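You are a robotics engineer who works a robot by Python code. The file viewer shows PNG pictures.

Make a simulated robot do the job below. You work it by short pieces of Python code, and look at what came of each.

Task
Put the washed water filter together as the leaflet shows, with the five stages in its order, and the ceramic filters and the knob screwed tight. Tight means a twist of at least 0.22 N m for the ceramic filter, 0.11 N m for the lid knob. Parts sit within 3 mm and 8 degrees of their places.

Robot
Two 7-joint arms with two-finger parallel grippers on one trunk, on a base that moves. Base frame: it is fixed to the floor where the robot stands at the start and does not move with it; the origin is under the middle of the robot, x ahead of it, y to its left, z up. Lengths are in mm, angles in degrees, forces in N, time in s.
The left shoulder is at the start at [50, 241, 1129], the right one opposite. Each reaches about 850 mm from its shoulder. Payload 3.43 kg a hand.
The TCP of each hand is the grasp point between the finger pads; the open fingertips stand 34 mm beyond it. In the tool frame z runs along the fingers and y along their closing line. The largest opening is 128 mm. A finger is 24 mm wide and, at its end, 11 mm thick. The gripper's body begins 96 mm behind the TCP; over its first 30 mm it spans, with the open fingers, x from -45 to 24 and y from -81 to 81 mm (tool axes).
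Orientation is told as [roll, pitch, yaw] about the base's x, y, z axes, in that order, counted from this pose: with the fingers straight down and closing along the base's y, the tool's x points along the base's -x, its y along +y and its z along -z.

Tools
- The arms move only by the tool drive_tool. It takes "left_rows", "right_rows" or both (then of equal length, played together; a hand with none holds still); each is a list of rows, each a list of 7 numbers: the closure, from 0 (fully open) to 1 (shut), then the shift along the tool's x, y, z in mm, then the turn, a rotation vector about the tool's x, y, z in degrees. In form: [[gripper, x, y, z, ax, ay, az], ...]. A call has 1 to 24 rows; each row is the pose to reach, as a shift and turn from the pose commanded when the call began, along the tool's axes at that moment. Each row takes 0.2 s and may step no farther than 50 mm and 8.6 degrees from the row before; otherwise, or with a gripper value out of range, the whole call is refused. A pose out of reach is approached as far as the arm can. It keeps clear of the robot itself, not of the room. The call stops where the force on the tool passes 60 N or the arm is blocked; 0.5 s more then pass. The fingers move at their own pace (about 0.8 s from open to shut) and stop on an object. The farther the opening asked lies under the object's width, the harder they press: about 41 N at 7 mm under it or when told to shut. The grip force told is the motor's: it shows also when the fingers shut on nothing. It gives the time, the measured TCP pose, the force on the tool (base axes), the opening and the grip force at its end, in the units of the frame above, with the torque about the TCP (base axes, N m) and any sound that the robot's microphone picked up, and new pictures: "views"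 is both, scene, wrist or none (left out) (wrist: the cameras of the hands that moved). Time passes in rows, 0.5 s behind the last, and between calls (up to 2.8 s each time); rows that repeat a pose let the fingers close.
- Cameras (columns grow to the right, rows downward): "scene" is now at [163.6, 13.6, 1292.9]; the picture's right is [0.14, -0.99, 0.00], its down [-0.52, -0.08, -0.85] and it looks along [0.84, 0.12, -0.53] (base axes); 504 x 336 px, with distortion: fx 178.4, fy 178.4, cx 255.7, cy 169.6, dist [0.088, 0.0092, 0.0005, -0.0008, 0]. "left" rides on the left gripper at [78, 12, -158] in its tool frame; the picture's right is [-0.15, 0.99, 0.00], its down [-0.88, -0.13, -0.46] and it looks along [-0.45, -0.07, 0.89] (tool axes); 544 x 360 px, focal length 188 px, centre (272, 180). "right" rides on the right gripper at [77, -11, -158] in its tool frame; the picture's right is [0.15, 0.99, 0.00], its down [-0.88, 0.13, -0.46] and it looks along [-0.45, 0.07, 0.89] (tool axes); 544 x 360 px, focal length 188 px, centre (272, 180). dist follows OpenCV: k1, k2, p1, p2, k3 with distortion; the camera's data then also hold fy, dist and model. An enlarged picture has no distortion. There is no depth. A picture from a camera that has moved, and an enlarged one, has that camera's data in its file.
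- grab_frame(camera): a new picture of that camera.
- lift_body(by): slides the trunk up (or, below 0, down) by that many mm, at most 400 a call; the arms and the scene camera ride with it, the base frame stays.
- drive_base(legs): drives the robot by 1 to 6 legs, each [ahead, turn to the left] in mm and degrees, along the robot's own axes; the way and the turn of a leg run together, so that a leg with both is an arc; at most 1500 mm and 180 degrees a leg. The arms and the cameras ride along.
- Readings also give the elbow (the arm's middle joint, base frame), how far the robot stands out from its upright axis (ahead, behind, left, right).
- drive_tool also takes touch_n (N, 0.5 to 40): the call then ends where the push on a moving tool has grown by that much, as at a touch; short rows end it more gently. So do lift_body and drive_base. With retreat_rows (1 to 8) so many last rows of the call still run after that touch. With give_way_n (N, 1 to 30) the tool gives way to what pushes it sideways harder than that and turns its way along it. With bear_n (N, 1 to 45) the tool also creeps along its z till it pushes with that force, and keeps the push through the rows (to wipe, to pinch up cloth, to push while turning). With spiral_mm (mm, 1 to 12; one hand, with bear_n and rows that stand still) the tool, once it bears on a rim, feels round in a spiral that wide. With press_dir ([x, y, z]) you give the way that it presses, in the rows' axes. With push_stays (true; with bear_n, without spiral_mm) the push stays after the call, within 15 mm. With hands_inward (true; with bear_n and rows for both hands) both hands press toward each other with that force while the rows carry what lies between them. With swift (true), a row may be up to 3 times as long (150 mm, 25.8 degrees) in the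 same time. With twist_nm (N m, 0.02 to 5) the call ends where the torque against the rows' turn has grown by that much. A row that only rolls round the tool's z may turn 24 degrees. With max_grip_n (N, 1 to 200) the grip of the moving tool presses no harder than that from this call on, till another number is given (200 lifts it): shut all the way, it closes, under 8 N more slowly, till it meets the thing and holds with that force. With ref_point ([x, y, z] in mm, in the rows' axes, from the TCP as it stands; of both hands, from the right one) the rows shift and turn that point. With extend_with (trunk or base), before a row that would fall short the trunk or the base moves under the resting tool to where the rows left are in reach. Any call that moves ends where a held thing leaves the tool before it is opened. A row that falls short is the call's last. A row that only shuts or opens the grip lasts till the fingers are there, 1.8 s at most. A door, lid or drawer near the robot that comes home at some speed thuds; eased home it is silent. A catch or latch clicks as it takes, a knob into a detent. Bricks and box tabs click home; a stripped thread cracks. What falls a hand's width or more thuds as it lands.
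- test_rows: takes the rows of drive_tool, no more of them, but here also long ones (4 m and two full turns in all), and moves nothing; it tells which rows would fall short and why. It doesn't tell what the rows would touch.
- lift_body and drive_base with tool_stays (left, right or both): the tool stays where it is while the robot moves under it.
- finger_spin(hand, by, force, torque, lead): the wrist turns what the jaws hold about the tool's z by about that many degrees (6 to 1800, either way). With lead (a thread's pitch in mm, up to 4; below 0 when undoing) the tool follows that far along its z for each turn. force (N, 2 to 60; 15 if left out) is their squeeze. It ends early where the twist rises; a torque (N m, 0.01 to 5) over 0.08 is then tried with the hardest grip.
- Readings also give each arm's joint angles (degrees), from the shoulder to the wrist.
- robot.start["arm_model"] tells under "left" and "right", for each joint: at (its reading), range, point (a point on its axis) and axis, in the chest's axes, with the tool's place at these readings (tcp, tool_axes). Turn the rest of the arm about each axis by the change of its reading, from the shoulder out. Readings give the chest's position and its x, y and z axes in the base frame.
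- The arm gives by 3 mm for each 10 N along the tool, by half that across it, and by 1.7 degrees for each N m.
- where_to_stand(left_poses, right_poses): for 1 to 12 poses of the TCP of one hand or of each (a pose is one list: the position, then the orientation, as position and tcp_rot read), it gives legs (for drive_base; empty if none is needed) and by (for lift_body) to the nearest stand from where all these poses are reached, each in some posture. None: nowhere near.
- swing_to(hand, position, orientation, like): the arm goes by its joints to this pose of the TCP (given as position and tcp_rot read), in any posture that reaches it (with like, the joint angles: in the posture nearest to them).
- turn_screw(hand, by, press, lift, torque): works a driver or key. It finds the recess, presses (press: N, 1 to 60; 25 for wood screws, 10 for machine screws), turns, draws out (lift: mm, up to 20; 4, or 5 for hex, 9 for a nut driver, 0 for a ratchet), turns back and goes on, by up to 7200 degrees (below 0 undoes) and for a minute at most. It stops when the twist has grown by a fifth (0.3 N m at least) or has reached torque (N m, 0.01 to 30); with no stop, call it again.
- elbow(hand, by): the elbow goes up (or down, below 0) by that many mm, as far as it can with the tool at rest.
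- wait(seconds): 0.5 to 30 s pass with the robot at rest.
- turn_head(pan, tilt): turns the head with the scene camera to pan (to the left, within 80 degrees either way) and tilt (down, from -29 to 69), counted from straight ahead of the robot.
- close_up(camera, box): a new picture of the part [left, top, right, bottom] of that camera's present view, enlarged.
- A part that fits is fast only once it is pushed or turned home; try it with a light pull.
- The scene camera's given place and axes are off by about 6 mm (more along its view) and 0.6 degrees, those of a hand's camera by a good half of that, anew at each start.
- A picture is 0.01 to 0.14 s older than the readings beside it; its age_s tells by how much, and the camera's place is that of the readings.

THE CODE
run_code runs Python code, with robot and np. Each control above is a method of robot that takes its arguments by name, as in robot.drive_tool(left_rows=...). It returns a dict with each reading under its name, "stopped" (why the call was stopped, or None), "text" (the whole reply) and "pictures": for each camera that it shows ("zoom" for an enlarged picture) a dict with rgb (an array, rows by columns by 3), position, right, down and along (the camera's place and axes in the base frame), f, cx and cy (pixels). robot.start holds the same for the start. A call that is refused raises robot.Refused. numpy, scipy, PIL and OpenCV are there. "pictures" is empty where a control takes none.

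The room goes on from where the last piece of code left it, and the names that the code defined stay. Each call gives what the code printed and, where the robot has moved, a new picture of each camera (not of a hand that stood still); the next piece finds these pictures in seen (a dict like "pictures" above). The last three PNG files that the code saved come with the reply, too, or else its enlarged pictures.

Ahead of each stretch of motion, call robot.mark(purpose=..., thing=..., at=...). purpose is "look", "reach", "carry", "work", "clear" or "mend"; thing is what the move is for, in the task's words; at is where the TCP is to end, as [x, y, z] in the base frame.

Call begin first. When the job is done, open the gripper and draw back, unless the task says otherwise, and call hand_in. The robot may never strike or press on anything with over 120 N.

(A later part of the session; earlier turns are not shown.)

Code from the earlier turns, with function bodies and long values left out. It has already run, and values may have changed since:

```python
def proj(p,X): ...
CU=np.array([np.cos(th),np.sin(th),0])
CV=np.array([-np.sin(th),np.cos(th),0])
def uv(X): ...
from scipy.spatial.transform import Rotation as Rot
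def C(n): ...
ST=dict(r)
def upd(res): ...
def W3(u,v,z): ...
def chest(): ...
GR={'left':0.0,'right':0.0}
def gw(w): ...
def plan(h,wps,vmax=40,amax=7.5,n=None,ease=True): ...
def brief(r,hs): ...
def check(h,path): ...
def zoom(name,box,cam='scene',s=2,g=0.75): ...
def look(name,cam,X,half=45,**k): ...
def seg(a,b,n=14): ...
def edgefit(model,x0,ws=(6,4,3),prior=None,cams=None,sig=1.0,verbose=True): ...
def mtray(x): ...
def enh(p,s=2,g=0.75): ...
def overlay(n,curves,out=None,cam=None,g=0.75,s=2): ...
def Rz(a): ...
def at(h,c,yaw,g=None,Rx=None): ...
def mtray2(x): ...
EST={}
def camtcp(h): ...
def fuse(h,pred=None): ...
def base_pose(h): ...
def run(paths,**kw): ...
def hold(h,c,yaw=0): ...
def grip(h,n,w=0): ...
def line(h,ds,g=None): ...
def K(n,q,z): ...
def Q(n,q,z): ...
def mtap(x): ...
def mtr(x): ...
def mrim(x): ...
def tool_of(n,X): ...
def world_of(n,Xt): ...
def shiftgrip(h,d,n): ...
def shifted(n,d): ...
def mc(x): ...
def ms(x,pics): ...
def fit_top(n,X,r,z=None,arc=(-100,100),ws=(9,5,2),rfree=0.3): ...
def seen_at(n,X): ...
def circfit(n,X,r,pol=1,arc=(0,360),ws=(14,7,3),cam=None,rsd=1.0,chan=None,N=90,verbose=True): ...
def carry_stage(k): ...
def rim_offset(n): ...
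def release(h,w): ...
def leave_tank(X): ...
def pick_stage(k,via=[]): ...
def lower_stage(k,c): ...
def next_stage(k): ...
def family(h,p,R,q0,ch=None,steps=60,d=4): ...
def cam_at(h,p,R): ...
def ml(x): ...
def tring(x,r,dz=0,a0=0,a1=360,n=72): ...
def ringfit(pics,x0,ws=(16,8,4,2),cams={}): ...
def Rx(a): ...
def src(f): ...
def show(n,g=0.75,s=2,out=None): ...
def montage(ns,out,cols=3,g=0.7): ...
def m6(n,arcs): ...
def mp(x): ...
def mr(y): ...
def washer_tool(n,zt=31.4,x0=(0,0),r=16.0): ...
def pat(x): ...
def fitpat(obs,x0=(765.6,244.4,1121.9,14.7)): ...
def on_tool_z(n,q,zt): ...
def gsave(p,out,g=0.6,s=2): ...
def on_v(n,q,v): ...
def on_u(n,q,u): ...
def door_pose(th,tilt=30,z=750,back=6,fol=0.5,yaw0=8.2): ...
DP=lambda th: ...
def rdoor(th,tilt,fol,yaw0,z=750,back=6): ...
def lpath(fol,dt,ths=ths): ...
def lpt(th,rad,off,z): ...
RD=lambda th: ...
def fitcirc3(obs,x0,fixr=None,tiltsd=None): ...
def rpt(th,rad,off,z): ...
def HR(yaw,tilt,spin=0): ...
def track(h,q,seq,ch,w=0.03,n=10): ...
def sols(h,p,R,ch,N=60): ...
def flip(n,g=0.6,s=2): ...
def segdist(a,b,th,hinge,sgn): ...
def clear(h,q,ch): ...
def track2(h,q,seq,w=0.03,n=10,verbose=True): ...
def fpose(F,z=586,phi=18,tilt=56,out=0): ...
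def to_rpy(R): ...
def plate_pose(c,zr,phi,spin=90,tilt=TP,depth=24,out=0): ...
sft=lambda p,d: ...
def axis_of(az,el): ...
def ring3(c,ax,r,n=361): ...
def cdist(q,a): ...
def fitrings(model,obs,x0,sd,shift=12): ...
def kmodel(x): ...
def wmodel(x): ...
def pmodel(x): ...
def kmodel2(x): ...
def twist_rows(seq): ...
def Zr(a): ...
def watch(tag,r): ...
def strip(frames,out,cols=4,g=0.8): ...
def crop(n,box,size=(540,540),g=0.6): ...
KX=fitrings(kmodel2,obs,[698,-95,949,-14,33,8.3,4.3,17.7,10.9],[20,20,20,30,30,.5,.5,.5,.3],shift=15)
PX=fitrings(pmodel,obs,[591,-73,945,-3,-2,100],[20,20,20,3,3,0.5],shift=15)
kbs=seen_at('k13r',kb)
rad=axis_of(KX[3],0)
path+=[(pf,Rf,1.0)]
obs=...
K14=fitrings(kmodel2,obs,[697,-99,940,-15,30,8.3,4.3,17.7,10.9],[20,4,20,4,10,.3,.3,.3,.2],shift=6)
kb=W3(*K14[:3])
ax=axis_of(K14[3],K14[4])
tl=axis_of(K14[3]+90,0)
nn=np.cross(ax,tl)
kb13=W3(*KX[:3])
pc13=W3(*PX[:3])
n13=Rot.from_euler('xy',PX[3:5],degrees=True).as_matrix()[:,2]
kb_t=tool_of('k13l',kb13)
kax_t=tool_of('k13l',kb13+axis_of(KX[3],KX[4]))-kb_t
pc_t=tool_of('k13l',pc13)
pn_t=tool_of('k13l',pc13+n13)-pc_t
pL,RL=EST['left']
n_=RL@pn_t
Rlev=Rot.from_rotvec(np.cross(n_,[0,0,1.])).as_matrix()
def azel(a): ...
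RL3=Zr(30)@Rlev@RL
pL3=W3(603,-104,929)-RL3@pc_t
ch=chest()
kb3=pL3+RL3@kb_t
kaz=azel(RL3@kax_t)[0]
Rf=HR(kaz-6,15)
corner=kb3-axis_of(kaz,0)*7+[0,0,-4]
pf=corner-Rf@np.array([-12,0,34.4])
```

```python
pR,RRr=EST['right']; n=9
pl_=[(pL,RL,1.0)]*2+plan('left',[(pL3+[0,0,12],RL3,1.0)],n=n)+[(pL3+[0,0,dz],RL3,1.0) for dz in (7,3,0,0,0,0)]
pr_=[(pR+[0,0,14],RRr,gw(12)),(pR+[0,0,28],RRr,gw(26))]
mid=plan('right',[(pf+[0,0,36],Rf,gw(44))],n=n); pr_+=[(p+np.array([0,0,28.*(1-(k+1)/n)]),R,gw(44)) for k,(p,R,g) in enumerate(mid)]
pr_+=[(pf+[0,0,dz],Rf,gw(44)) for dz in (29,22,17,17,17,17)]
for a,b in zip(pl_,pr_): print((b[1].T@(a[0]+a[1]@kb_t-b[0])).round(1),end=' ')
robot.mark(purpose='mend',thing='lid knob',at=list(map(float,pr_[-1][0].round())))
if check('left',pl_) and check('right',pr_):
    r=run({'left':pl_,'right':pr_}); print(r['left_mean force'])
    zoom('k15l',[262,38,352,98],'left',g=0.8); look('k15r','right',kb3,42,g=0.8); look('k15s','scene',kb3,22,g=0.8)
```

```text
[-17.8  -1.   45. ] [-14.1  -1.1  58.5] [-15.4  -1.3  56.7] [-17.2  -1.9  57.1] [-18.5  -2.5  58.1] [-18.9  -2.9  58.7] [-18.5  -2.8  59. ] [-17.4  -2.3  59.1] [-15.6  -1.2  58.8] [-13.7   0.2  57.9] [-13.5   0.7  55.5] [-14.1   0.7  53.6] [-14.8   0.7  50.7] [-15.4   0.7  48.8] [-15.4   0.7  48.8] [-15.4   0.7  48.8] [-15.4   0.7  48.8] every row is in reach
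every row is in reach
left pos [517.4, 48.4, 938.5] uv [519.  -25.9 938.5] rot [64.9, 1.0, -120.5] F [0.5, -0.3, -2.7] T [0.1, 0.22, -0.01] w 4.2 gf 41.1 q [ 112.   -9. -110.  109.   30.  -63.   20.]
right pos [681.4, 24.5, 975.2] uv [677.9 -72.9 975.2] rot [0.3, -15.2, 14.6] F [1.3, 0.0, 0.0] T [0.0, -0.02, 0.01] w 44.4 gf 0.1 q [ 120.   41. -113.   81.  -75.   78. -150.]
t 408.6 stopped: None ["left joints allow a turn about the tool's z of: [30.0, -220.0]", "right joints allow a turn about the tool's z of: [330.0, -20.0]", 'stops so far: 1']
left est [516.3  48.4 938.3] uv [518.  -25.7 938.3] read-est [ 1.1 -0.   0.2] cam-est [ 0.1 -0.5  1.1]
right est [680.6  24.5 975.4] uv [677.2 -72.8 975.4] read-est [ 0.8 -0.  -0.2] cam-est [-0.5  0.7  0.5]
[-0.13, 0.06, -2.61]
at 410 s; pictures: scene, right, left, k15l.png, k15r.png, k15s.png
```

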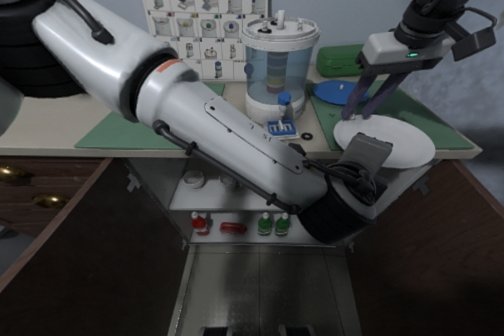

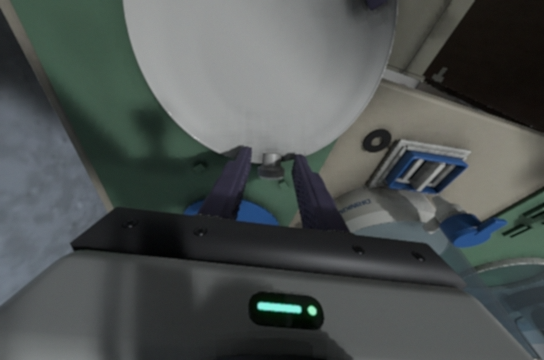

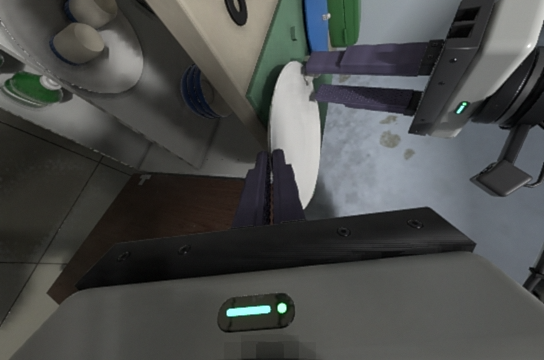

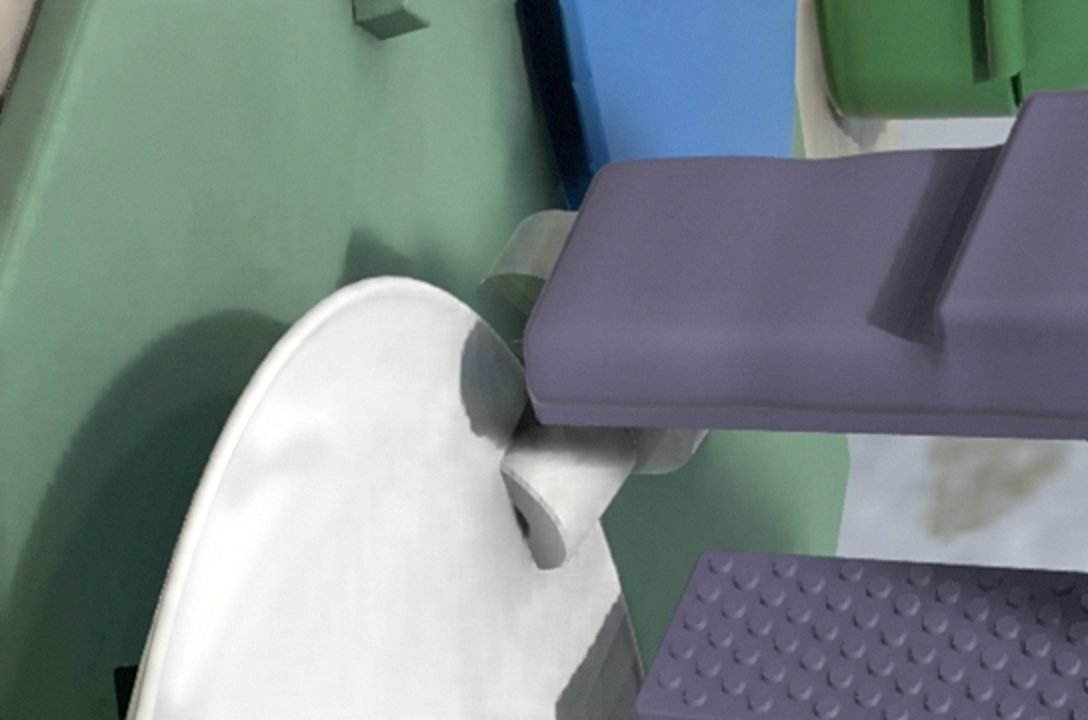

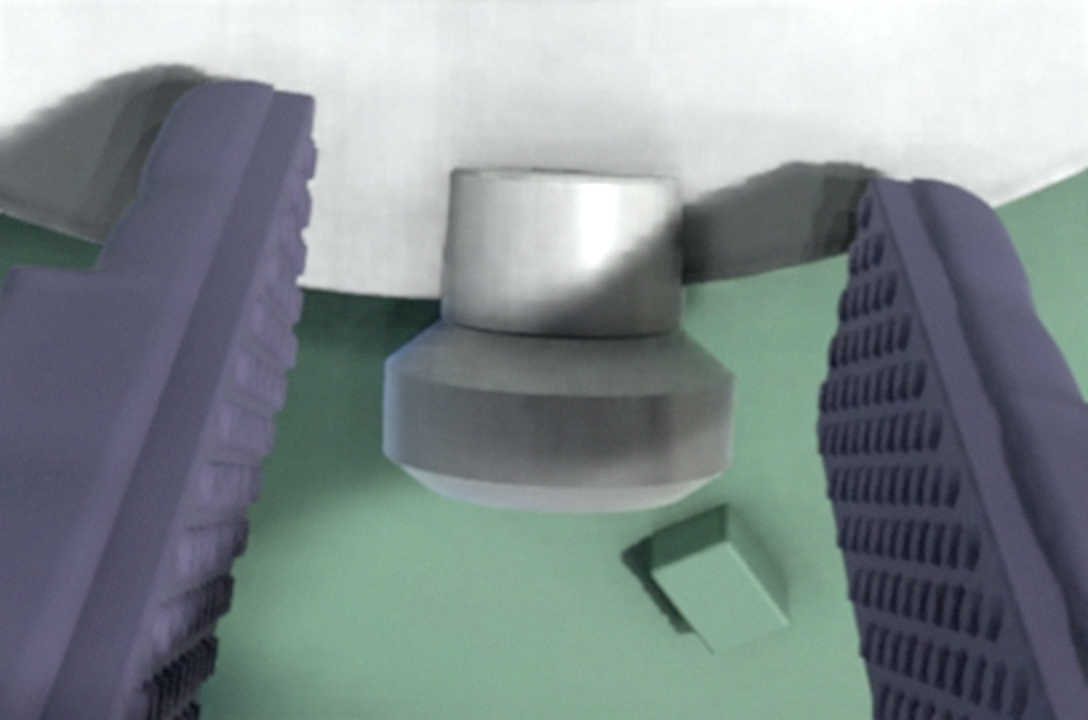

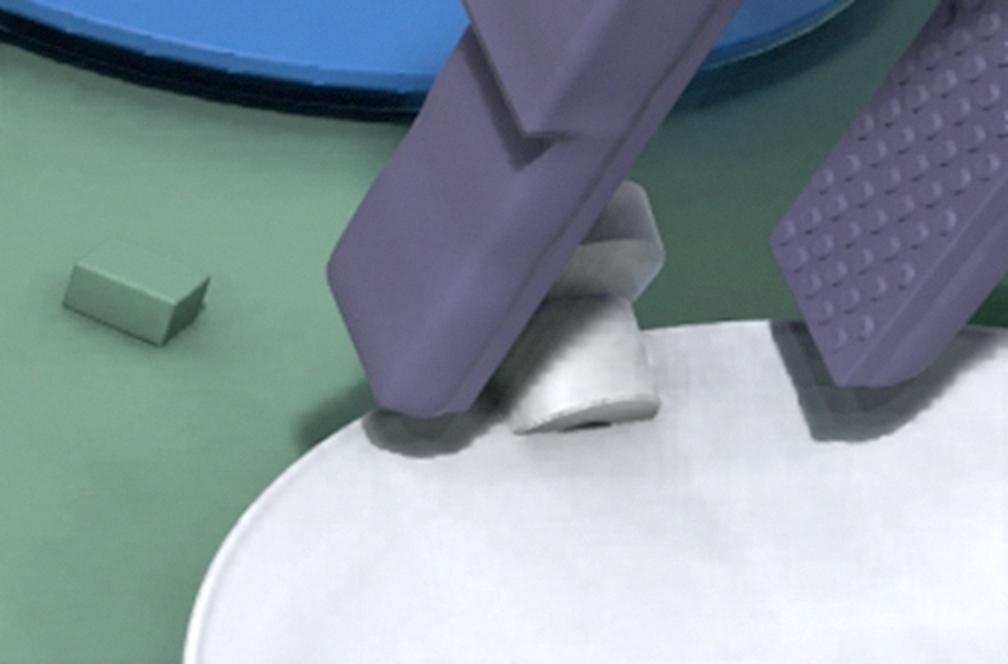

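```python
obs=[('k15r','C',[(452,171),(520,170),(600,172),(678,178)]),('k15r','J',[(442,320),(490,332),(560,337),(630,337),(680,330)]),('k15r','A',[(385,365),(430,385),(500,394),(580,396),(660,392),(733,376)]),('k15r','B',[(385,453),(440,474),(520,483),(600,486),(680,481),(732,468)]),
('k15l','C',[(500,465),(530,483),(555,520),(565,550),(550,569)]),('k15l','A',[(478,290),(500,273),(545,280),(665,474)]),('k15l','B',[(530,216),(555,209),(578,211)]),('k15l','J',[(632,440),(636,465)]),
('k15s','C',[(515,431),(560,413),(610,401),(650,399),(659,410)]),('k15s','A',[(580,245),(620,240),(650,243),(664,256)]),('k15s','J',[(550,299),(600,295),(630,302)]),('k15s','B',[(620,182),(640,186)])]
KX=fitrings(kmodel2,obs,[704,-69,932,12,30,8.3,4.3,17.7,10.9],[20,20,20,30,30,.3,.3,.3,.2],shift=12)
kb=W3(*KX[:3]); ax=axis_of(KX[3],KX[4])
print('tool coords: head bottom',tool_of('k15r',kb).round(1),'head top',tool_of('k15r',kb+ax*KX[5]).round(1),'stem end',tool_of('k15r',kb-ax*KX[7]).round(1))
obs=[('k15r','R',[(0,213),(100,245),(305,289),(440,298),(685,284),(770,272),(845,254),(998,207),(1088,166)]),('k15l','R',[(128,720),(160,600),(205,475),(270,355),(340,288),(390,275),(450,292),(500,345),(600,525),(625,605),(642,680)]),('k15s','R',[(183,660),(205,570),(260,495),(340,432),(645,330),(770,321),(990,326)])]
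PX=fitrings(pmodel,obs,[603,-104,930,0.1,0.1,100],[20,20,20,3,3,0.5],shift=12)
rim=pmodel(PX)['R']; i=np.linalg.norm(rim-kb,axis=1).argmin(); print('rim',uv(rim[i]),'tool',tool_of('k15r',rim[i]).round(1),'along axis',((rim[i]-kb)@ax).round(1))
print('finger corner in left picture',(proj(C('k15l'),world_of('k15r',[-12,-23.5,34.4]))*2).round(),(703,550))
```

```text
[702.8 -68.3 936.2  13.6  32.1   7.9   4.4  17.8  11. ] {'k15l': [1.0, 0.0], 'k15r': [-0.0, -7.0], 'k15s': [3.0, 5.0]} rms 0.73
tool coords: head bottom [-15.    0.8  45.1] head top [-22.5   1.7  42.8] stem end [ 1.8 -1.  50.4]
[ 601.1 -103.4  934.2   -0.5   -0.5  100.3] {'k15l': [-4.0, -5.0], 'k15r': [-3.0, -4.0], 'k15s': [0.0, 2.0]} rms 0.77
rim [695.9 -70.9 934.6] tool [-7.7 -0.9 44.9] along axis -7.1
finger corner in left picture [[698. 550.]] (703, 550)
at 410 s; pictures: none, as the robot has not moved
```

```python
kbs=seen_at('k15r',kb); rad=axis_of(KX[3],0); print(uv(kbs))
Rf=HR(KX[3]-6,15); corner=kbs-rad*7.5+np.array([0,0,-5.0]); pf=corner-Rf@np.array([-12,0,34.4])
robot.mark(purpose='mend',thing='lid knob',at=list(map(float,pf.round())))
path=[(pf+[0,0,7],Rf,gw(34)),(pf+[0,0,4],Rf,gw(27)),(pf+[0,0,4],Rf,gw(24)),(pf,Rf,gw(24)),(pf,Rf,gw(20.5))]; path+=[path[-1]]*3
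if check('right',path):
    r=run({'right':path},max_grip_n=200); print('L',r['left_position'],r['left_mean force'],r['left_gripper_width'],'R',r['right_mean force'])
    zoom('k16l',[262,38,352,98],'left',g=0.8); zoom('k16r',[235,133,315,186],'right',g=0.8); look('k16s','scene',kb,22,g=0.8)
```

```text
[703.2 -69.  935.8]
every row is in reach
right pos [680.9, 25.2, 962.6] uv [677.5 -72.2 962.6] rot [0.1, -15.3, 15.9] F [-0.6, -0.4, 5.4] T [0.08, 0.02, -0.01] w 20.7 gf 1.1 q [ 119.   42. -113.   82.  -76.   77. -150.]
t 412.3 stopped: None ["right joints allow a turn about the tool's z of: [330.0, -20.0]", 'stops so far: 1']
right est [679.8  24.4 962.4] uv [676.4 -72.8 962.4] read-est [1.1 0.8 0.2] cam-est [0.1 0.4 1.9]
L [517.4, 48.6, 938.9] [1.18, -0.19, -1.93] 4.1 R [-1.16, 0.43, 4.77]
at 414 s; pictures: scene, right, k16l.png, k16r.png, k16s.png
```

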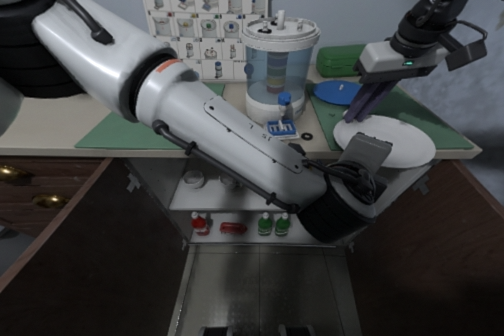

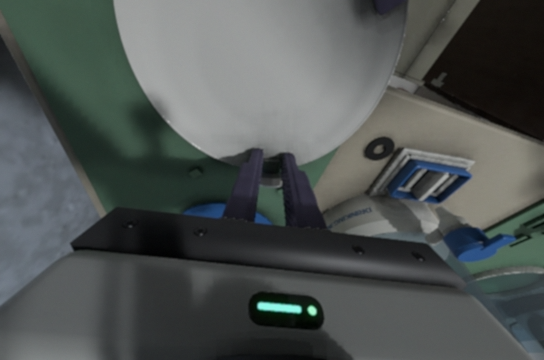

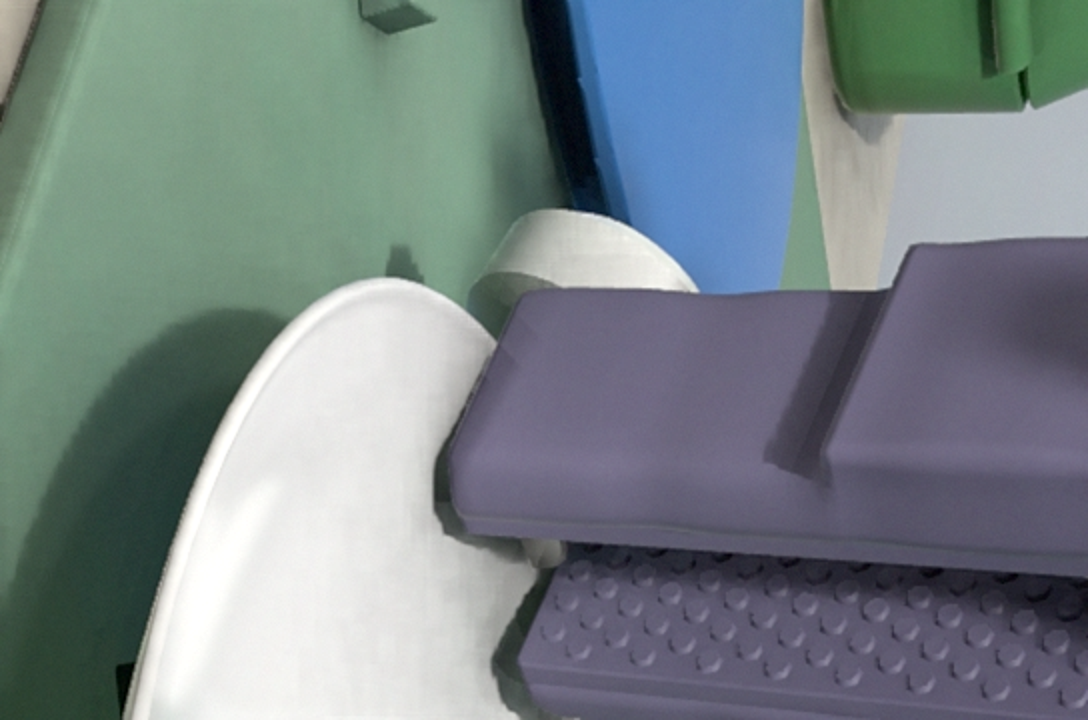

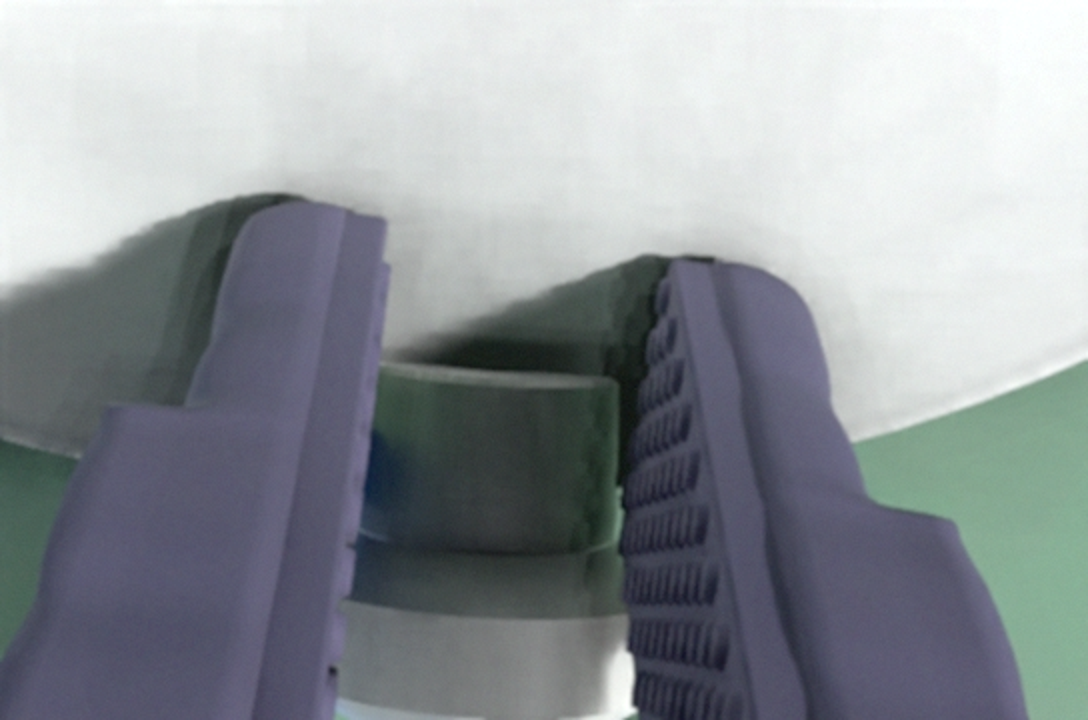

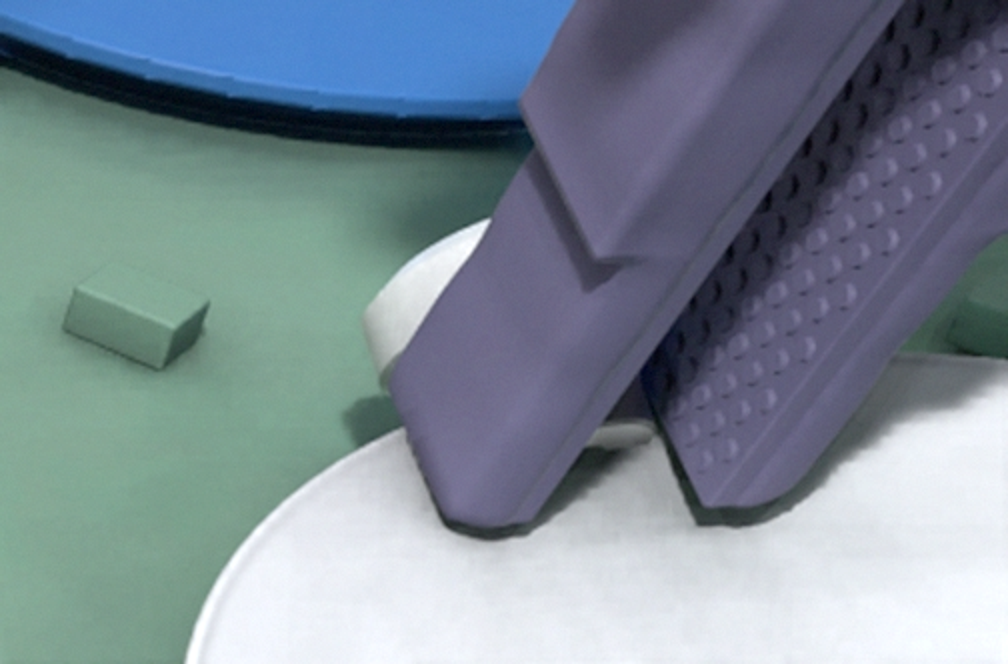

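```python
print(ST['clock'], uv(ST['right_position']), uv(ST['left_position']), ST['right_gripper_width'], GR)
pL,RL=EST['left']; pinch=pL+RL@np.array([0,0,22.]); d=kbs-pinch; print(azel(d)); d[2]=0; DPULL=d/np.linalg.norm(d)
zoom('k17l',[262,38,352,98],'left',g=0.8); zoom('k17r',[235,133,315,186],'right',g=0.8)
```

```text
412.3 [677.5 -72.2 962.6] [519.  -25.7 938.9] 20.7 {'left': 1.0, 'right': 0.83984375}
(np.float64(-10.3), np.float64(2.3))
at 415 s; pictures: k17l.png, k17r.png
```

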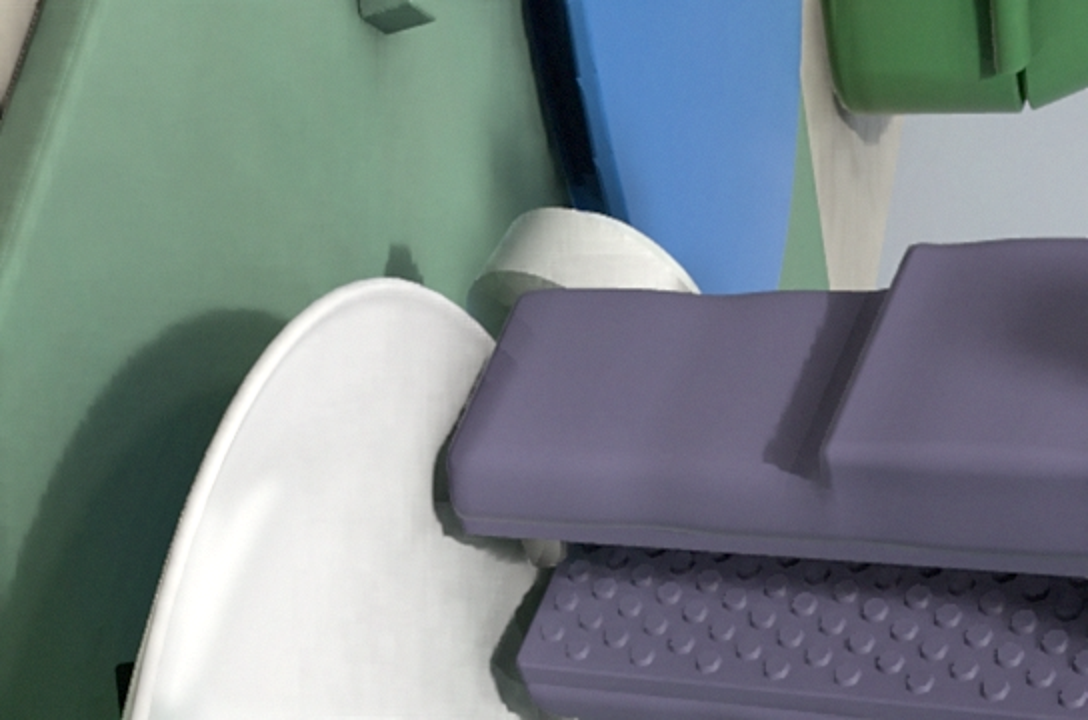

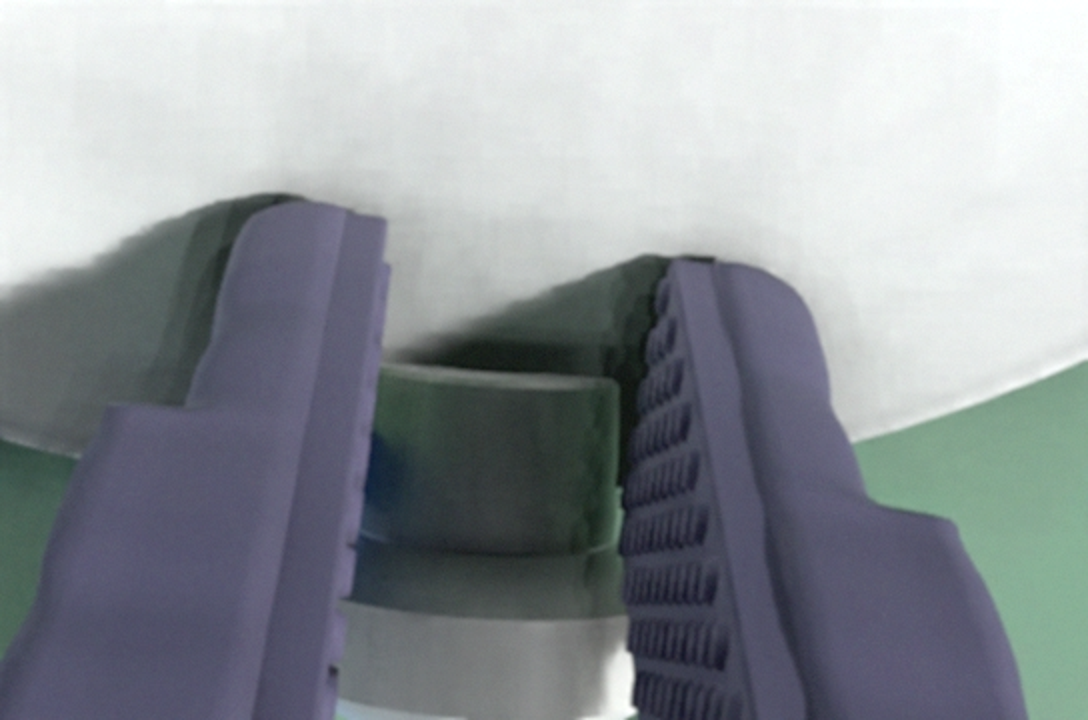

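```python
def pull(dr,dl,n,w=None,wrow=3,dz=0,holdn=5):
    Rr=EST['right'][1]; Rl=EST['left'][1]; rr=[];ll=[]
    for k in range(1,n+holdn+1):
        s=min(1,k/n); g=GR['right'] if (w is None or k<wrow) else gw(w)
        rr.append([float(g),*map(float,Rr.T@(DPULL*dr*s+np.array([0,0,dz*s]))),0,0,0]); ll.append([1.0,*map(float,Rl.T@(-DPULL*dl*s)),0,0,0])
    r=upd(robot.drive_tool(left_rows=ll,right_rows=rr)); GR['right']=rr[-1][0]; brief(r,['left','right']); print('mean',r.get('left_mean force'),r.get('right_mean force')); return r
robot.mark(purpose='work',thing='lid knob',at=list(map(float,(EST['right'][0]+DPULL*10).round())))
r=pull(18,9,6,w=17,wrow=4,dz=-1.5)
zoom('k18l',[262,38,352,98],'left',g=0.8); zoom('k18r',[235,133,315,186],'right',g=0.8); look('k18s','scene',kb,22,g=0.8)
```

```text
left pos [519.7, 51.2, 944.1] uv [521.7 -23.4 944.1] rot [65.9, 1.2, -118.4] F [24.1, -0.9, 1.7] T [-0.11, 0.43, 0.36] w 4.8 gf 40.7 q [ 112.  -10. -110.  109.   30.  -66.   21.]
right pos [686.9, 24.5, 963.3] uv [683.4 -73.7 963.3] rot [0.5, -13.3, 16.3] F [-26.5, -2.7, 11.4] T [0.12, 0.45, 0.32] w 19.8 gf 18.4 q [ 117.   40. -112.   77.  -74.   79. -154.]
t 417.6 stopped: None ["left joints allow a turn about the tool's z of: [30.0, -220.0]", "right joints allow a turn about the tool's z of: [330.0, -20.0]", 'stops so far: 1']
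mean [24.25, -1.26, 1.16] [-27.29, -2.07, 9.77]
at 418 s; pictures: scene, right, left, k18l.png, k18r.png, k18s.png
```

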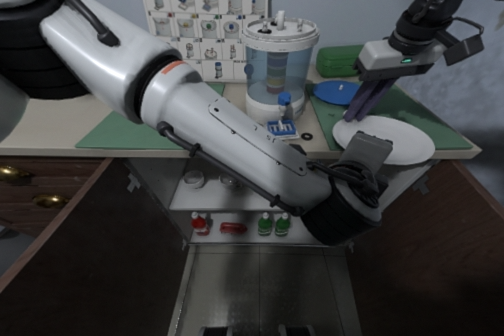

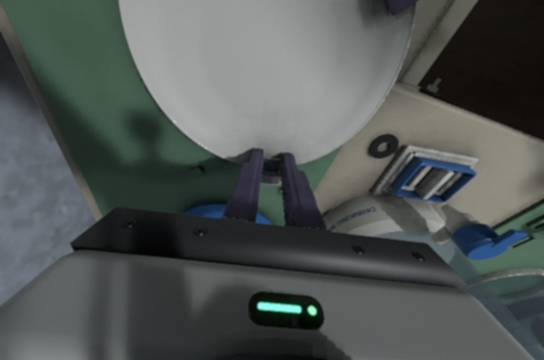

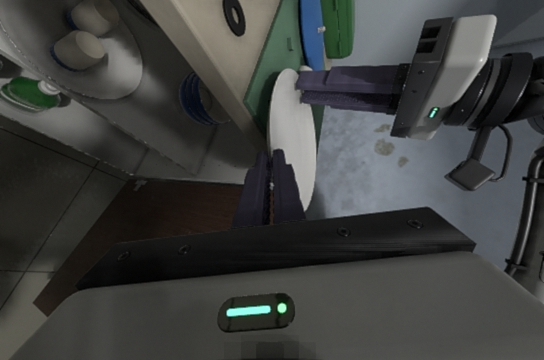

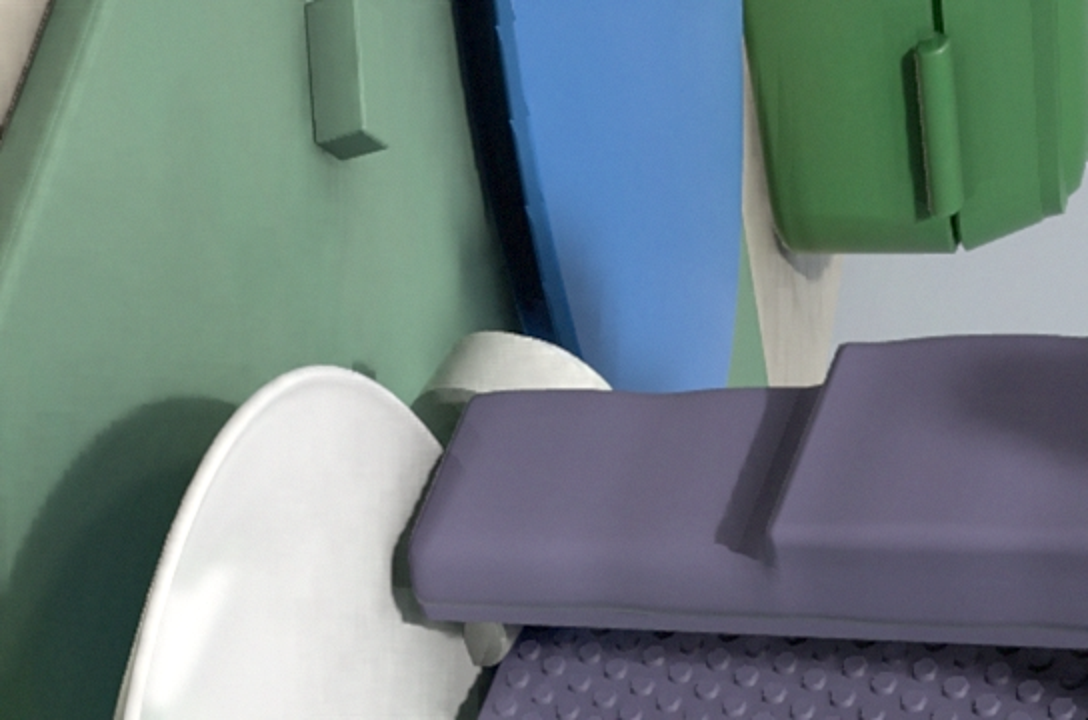

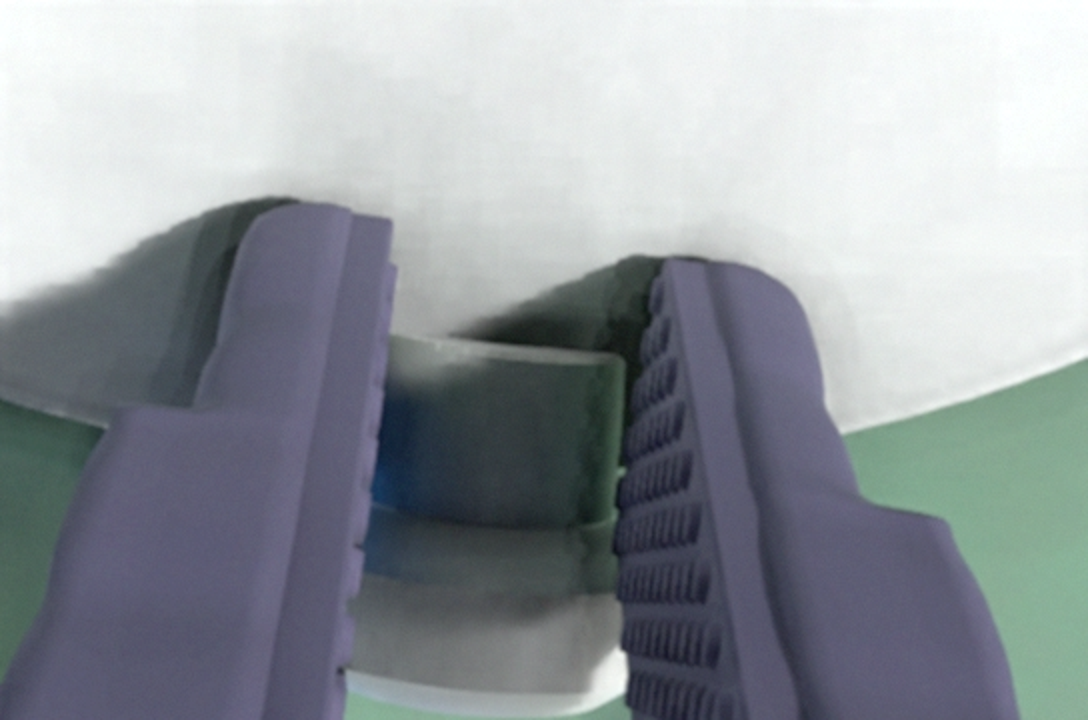

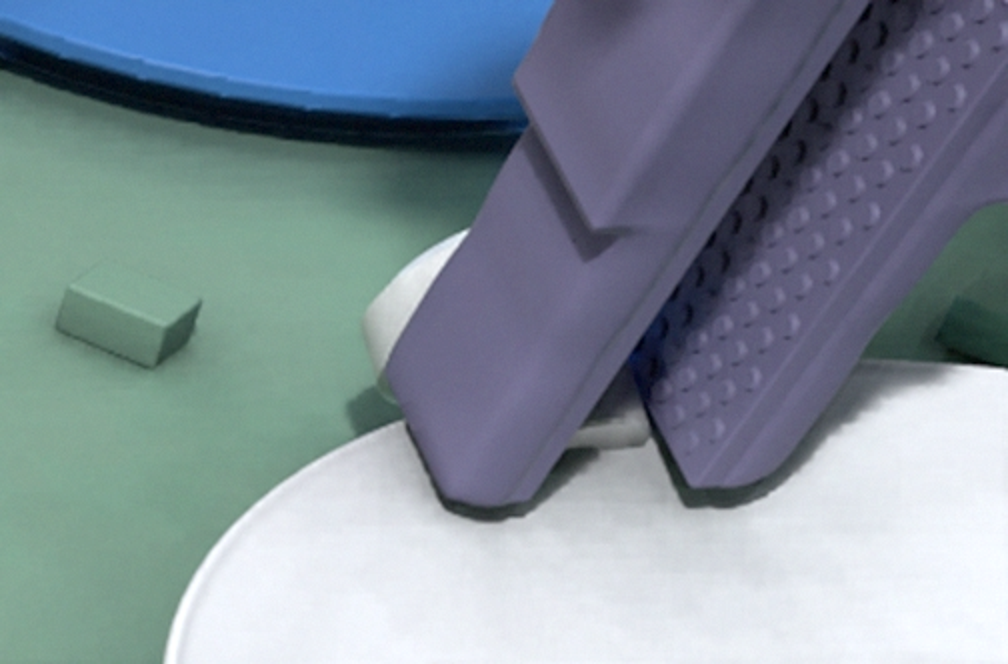

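```python
r=pull(10,11,6,dz=3.5)
zoom('k19l',[262,38,352,98],'left',g=0.8); zoom('k19r',[235,133,315,186],'right',g=0.8); zoom('p19r',[350,0,440,60],'right',g=0.8)
```

```text
left pos [516.5, 54.9, 944.7] uv [519.  -19.3 944.7] rot [66.8, 1.1, -117.5] F [36.8, -2.0, 1.6] T [-0.19, 0.01, 0.67] w 2.9 gf 41.2 q [ 112.  -10. -110.  110.   30.  -68.   22.]
right pos [693.6, 24.9, 963.9] uv [690.1 -74.3 963.9] rot [0.9, -12.1, 16.4] F [-37.1, -0.6, 8.6] T [0.09, 0.99, 0.14] w 19.8 gf 18.7 q [ 116.   38. -112.   73.  -73.   80. -156.]
t 419.9 stopped: None ["left joints allow a turn about the tool's z of: [30.0, -220.0]", "right joints allow a turn about the tool's z of: [330.0, -10.0]", 'stops so far: 1']
mean [36.49, -1.56, 2.15] [-38.84, -1.18, 8.18]
at 420 s; pictures: scene, right, left, k19l.png, k19r.png, p19r.png
```

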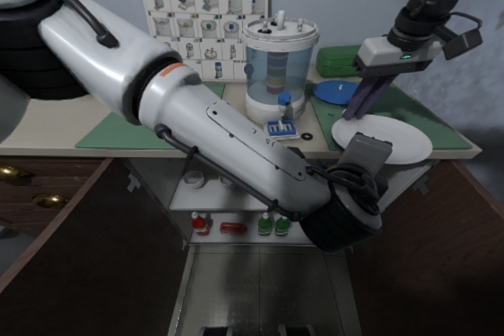

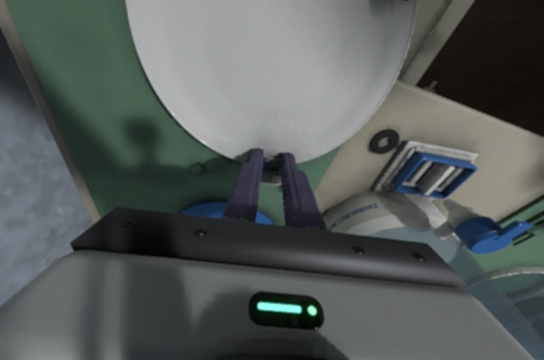

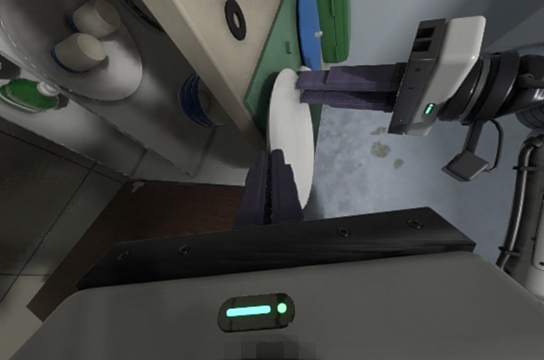

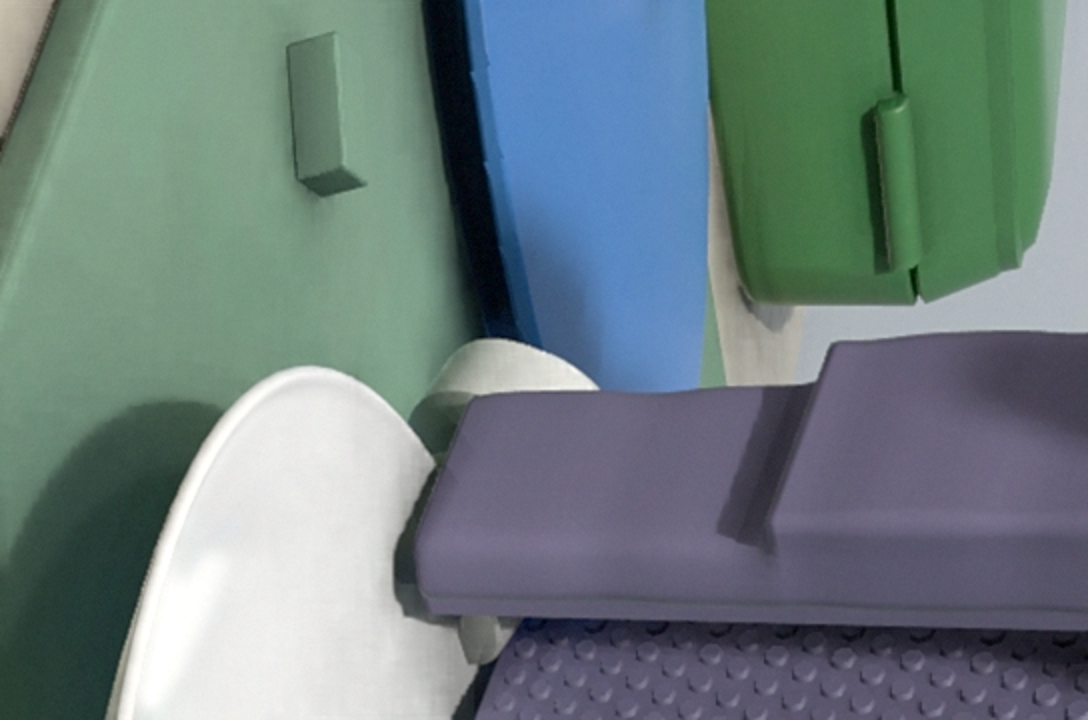

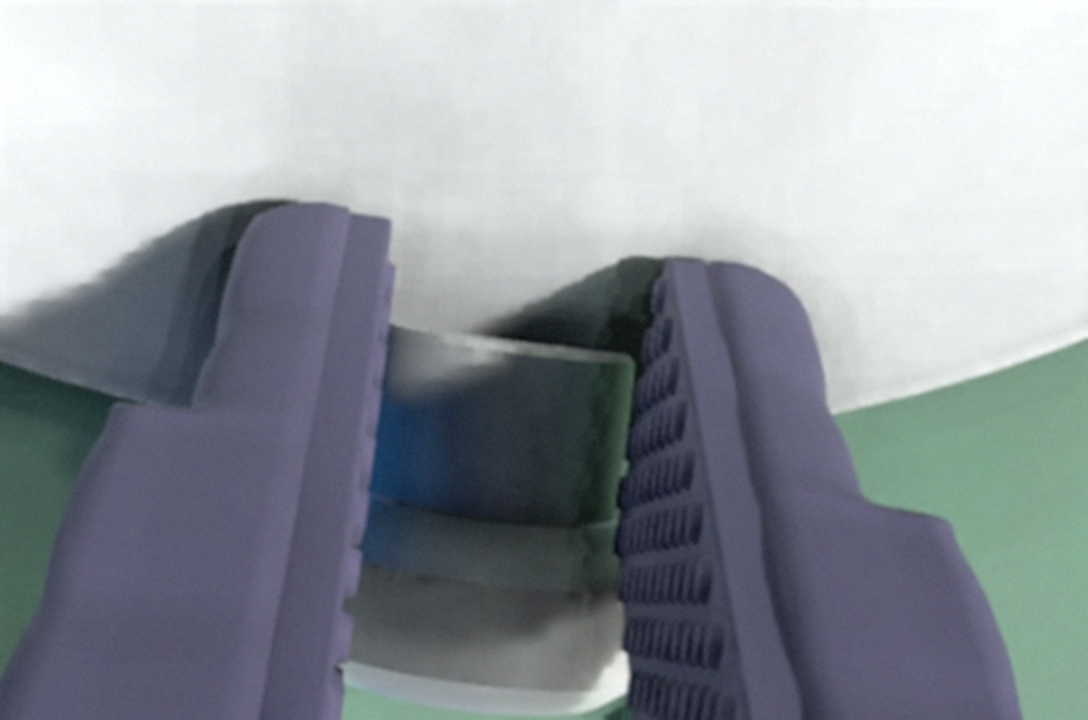

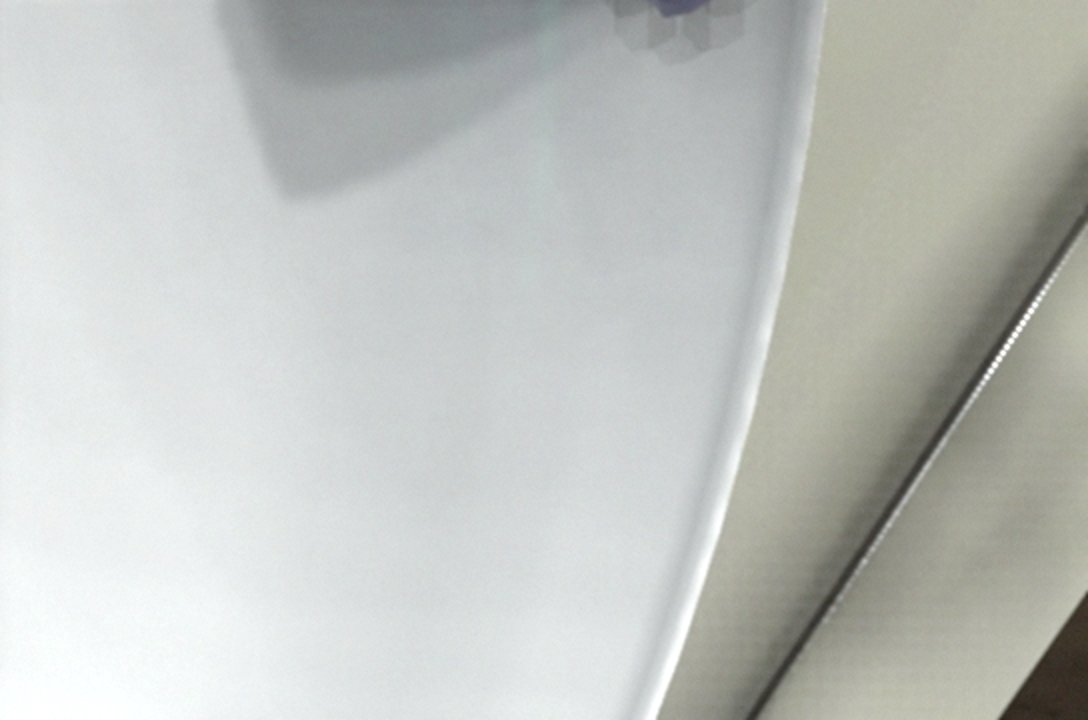

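```python
fuse('left'); fuse('right')
zoom('p20l',[185,55,425,214],'left',g=0.8); zoom('p20r',[110,0,440,218],'right',g=0.8)
x0=np.array([606,-104,935,0.1,0.1])
mdl=lambda x:[('p20r',ring3(W3(*x[:3]),Rot.from_euler('xy',x[3:5],degrees=True).as_matrix()[:,2],100.2,120)),('p20l',ring3(W3(*x[:3]),Rot.from_euler('xy',x[3:5],degrees=True).as_matrix()[:,2],100.2,120))]
x=edgefit(mdl,x0,ws=(20,10,5,3),prior=[10,10,5,3,3])
for n,cv in mdl(x): overlay(n,[cv])
pcn=W3(*x[:3]); print('centre in left tool',tool_of('p20l',pcn).round(1),'was',pc_t.round(1))
for xx in (-12,0,12):
    X=world_of('p20l',[xx,0,34.4])-pcn; print('tip depth',(100.2-np.hypot(X[0],X[1])).round(1))
```

```text
left est [516.2  54.3 945.8] uv [518.6 -19.9 945.8] read-est [ 0.3  0.6 -1.1] cam-est [-0.3 -0.5  0.8]
right est [693.2  24.6 964. ] uv [689.6 -74.5 964. ] read-est [ 0.4  0.3 -0.1] cam-est [-0.3 -0.3  0.1]
fit [ 605.21 -101.68  934.64    0.      0.  ] med res 0.35
centre in left tool [-15.   35.8 113.2] was [ -7.7  42.3 108.5]
tip depth 13.7
tip depth 12.4
tip depth 9.6
at 420 s; pictures: p20r.png, p20l.png
```

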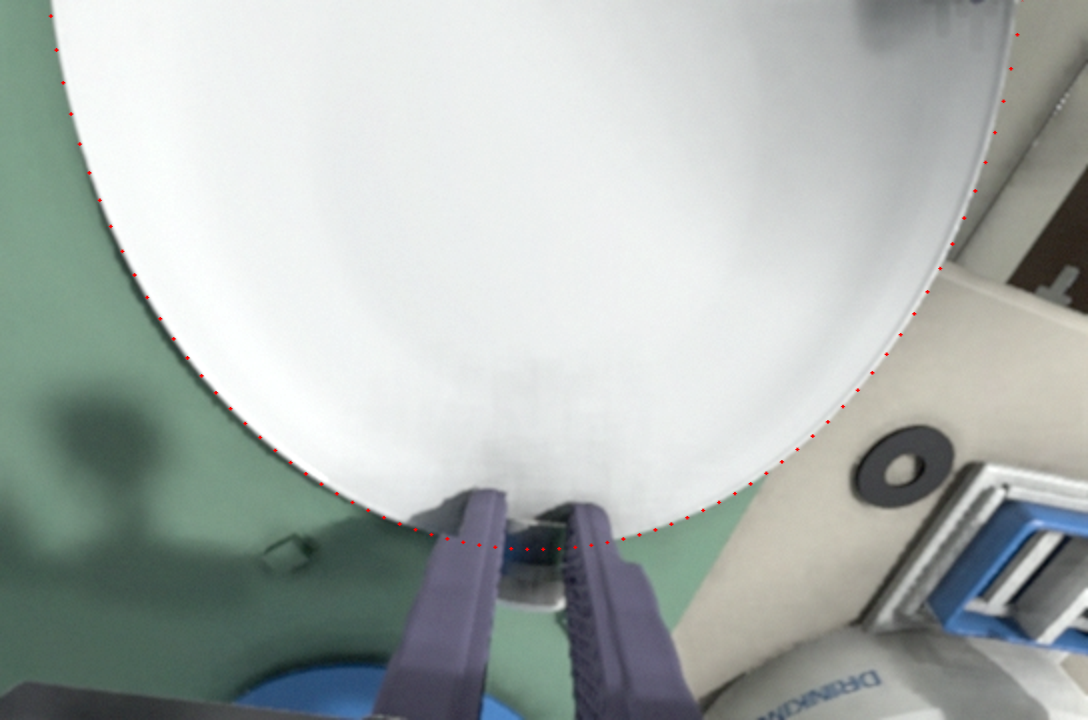

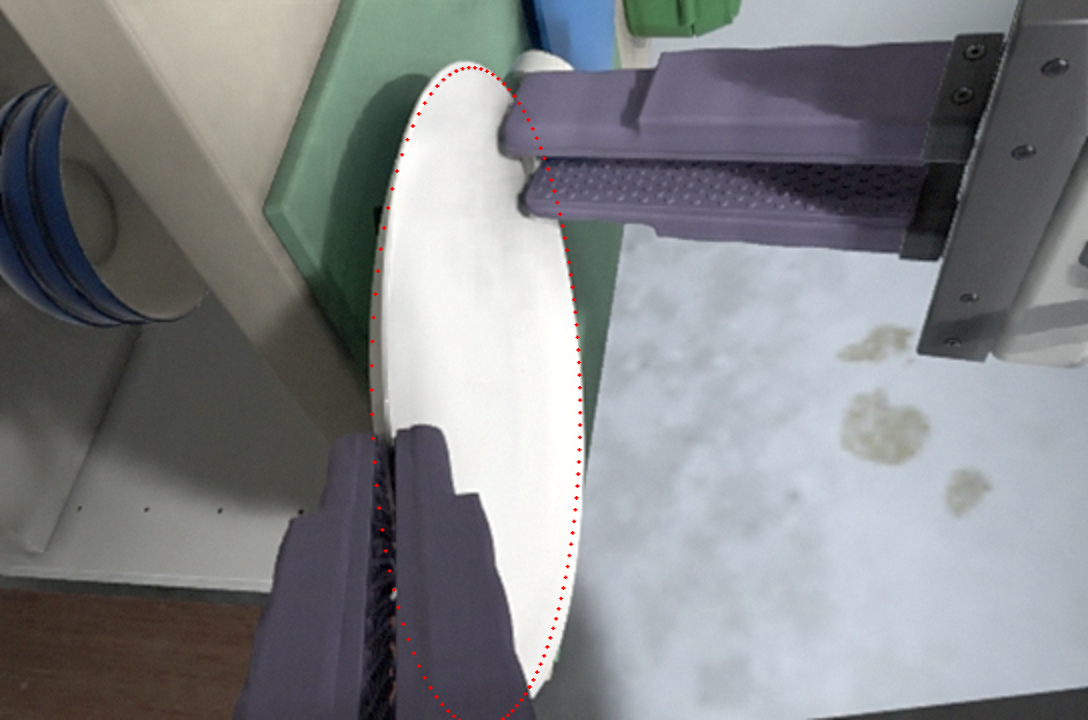

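```python
FL=[];FR=[]
for k in range(4):
    r=upd(robot.wait(seconds=1.5)); print(r['clock'],r['left_mean force'],r['right_mean force'],r['left_gripper_width'],r['right_gripper_width'],uv(r['left_position']),uv(r['right_position']))
    FL.append(robot.close_up(camera='left',box=[262,38,352,98])['pictures']['zoom']); FR.append(robot.close_up(camera='right',box=[235,133,315,186])['pictures']['zoom'])
    if abs(r['right_mean force'][0])<25: break
strip(FL+[FL[-1]]*(4-len(FL))+FR,'seq.png')
zoom('k21r',[235,133,315,186],'right',g=0.8)
```

```text
421.4 [28.06, -0.08, 3.46] [-30.12, -1.56, 6.75] 0.0 16.2 [498.1 -22.4 939.5] [704.3 -79.3 962.7]
423.1 [0.01, -0.19, -0.17] [0.07, 0.36, -0.06] 0.0 17.2 [498.3 -22.5 939.1] [703.7 -78.4 962.7]
at 424 s; pictures: scene, right, left, seq.png, k21r.png
```

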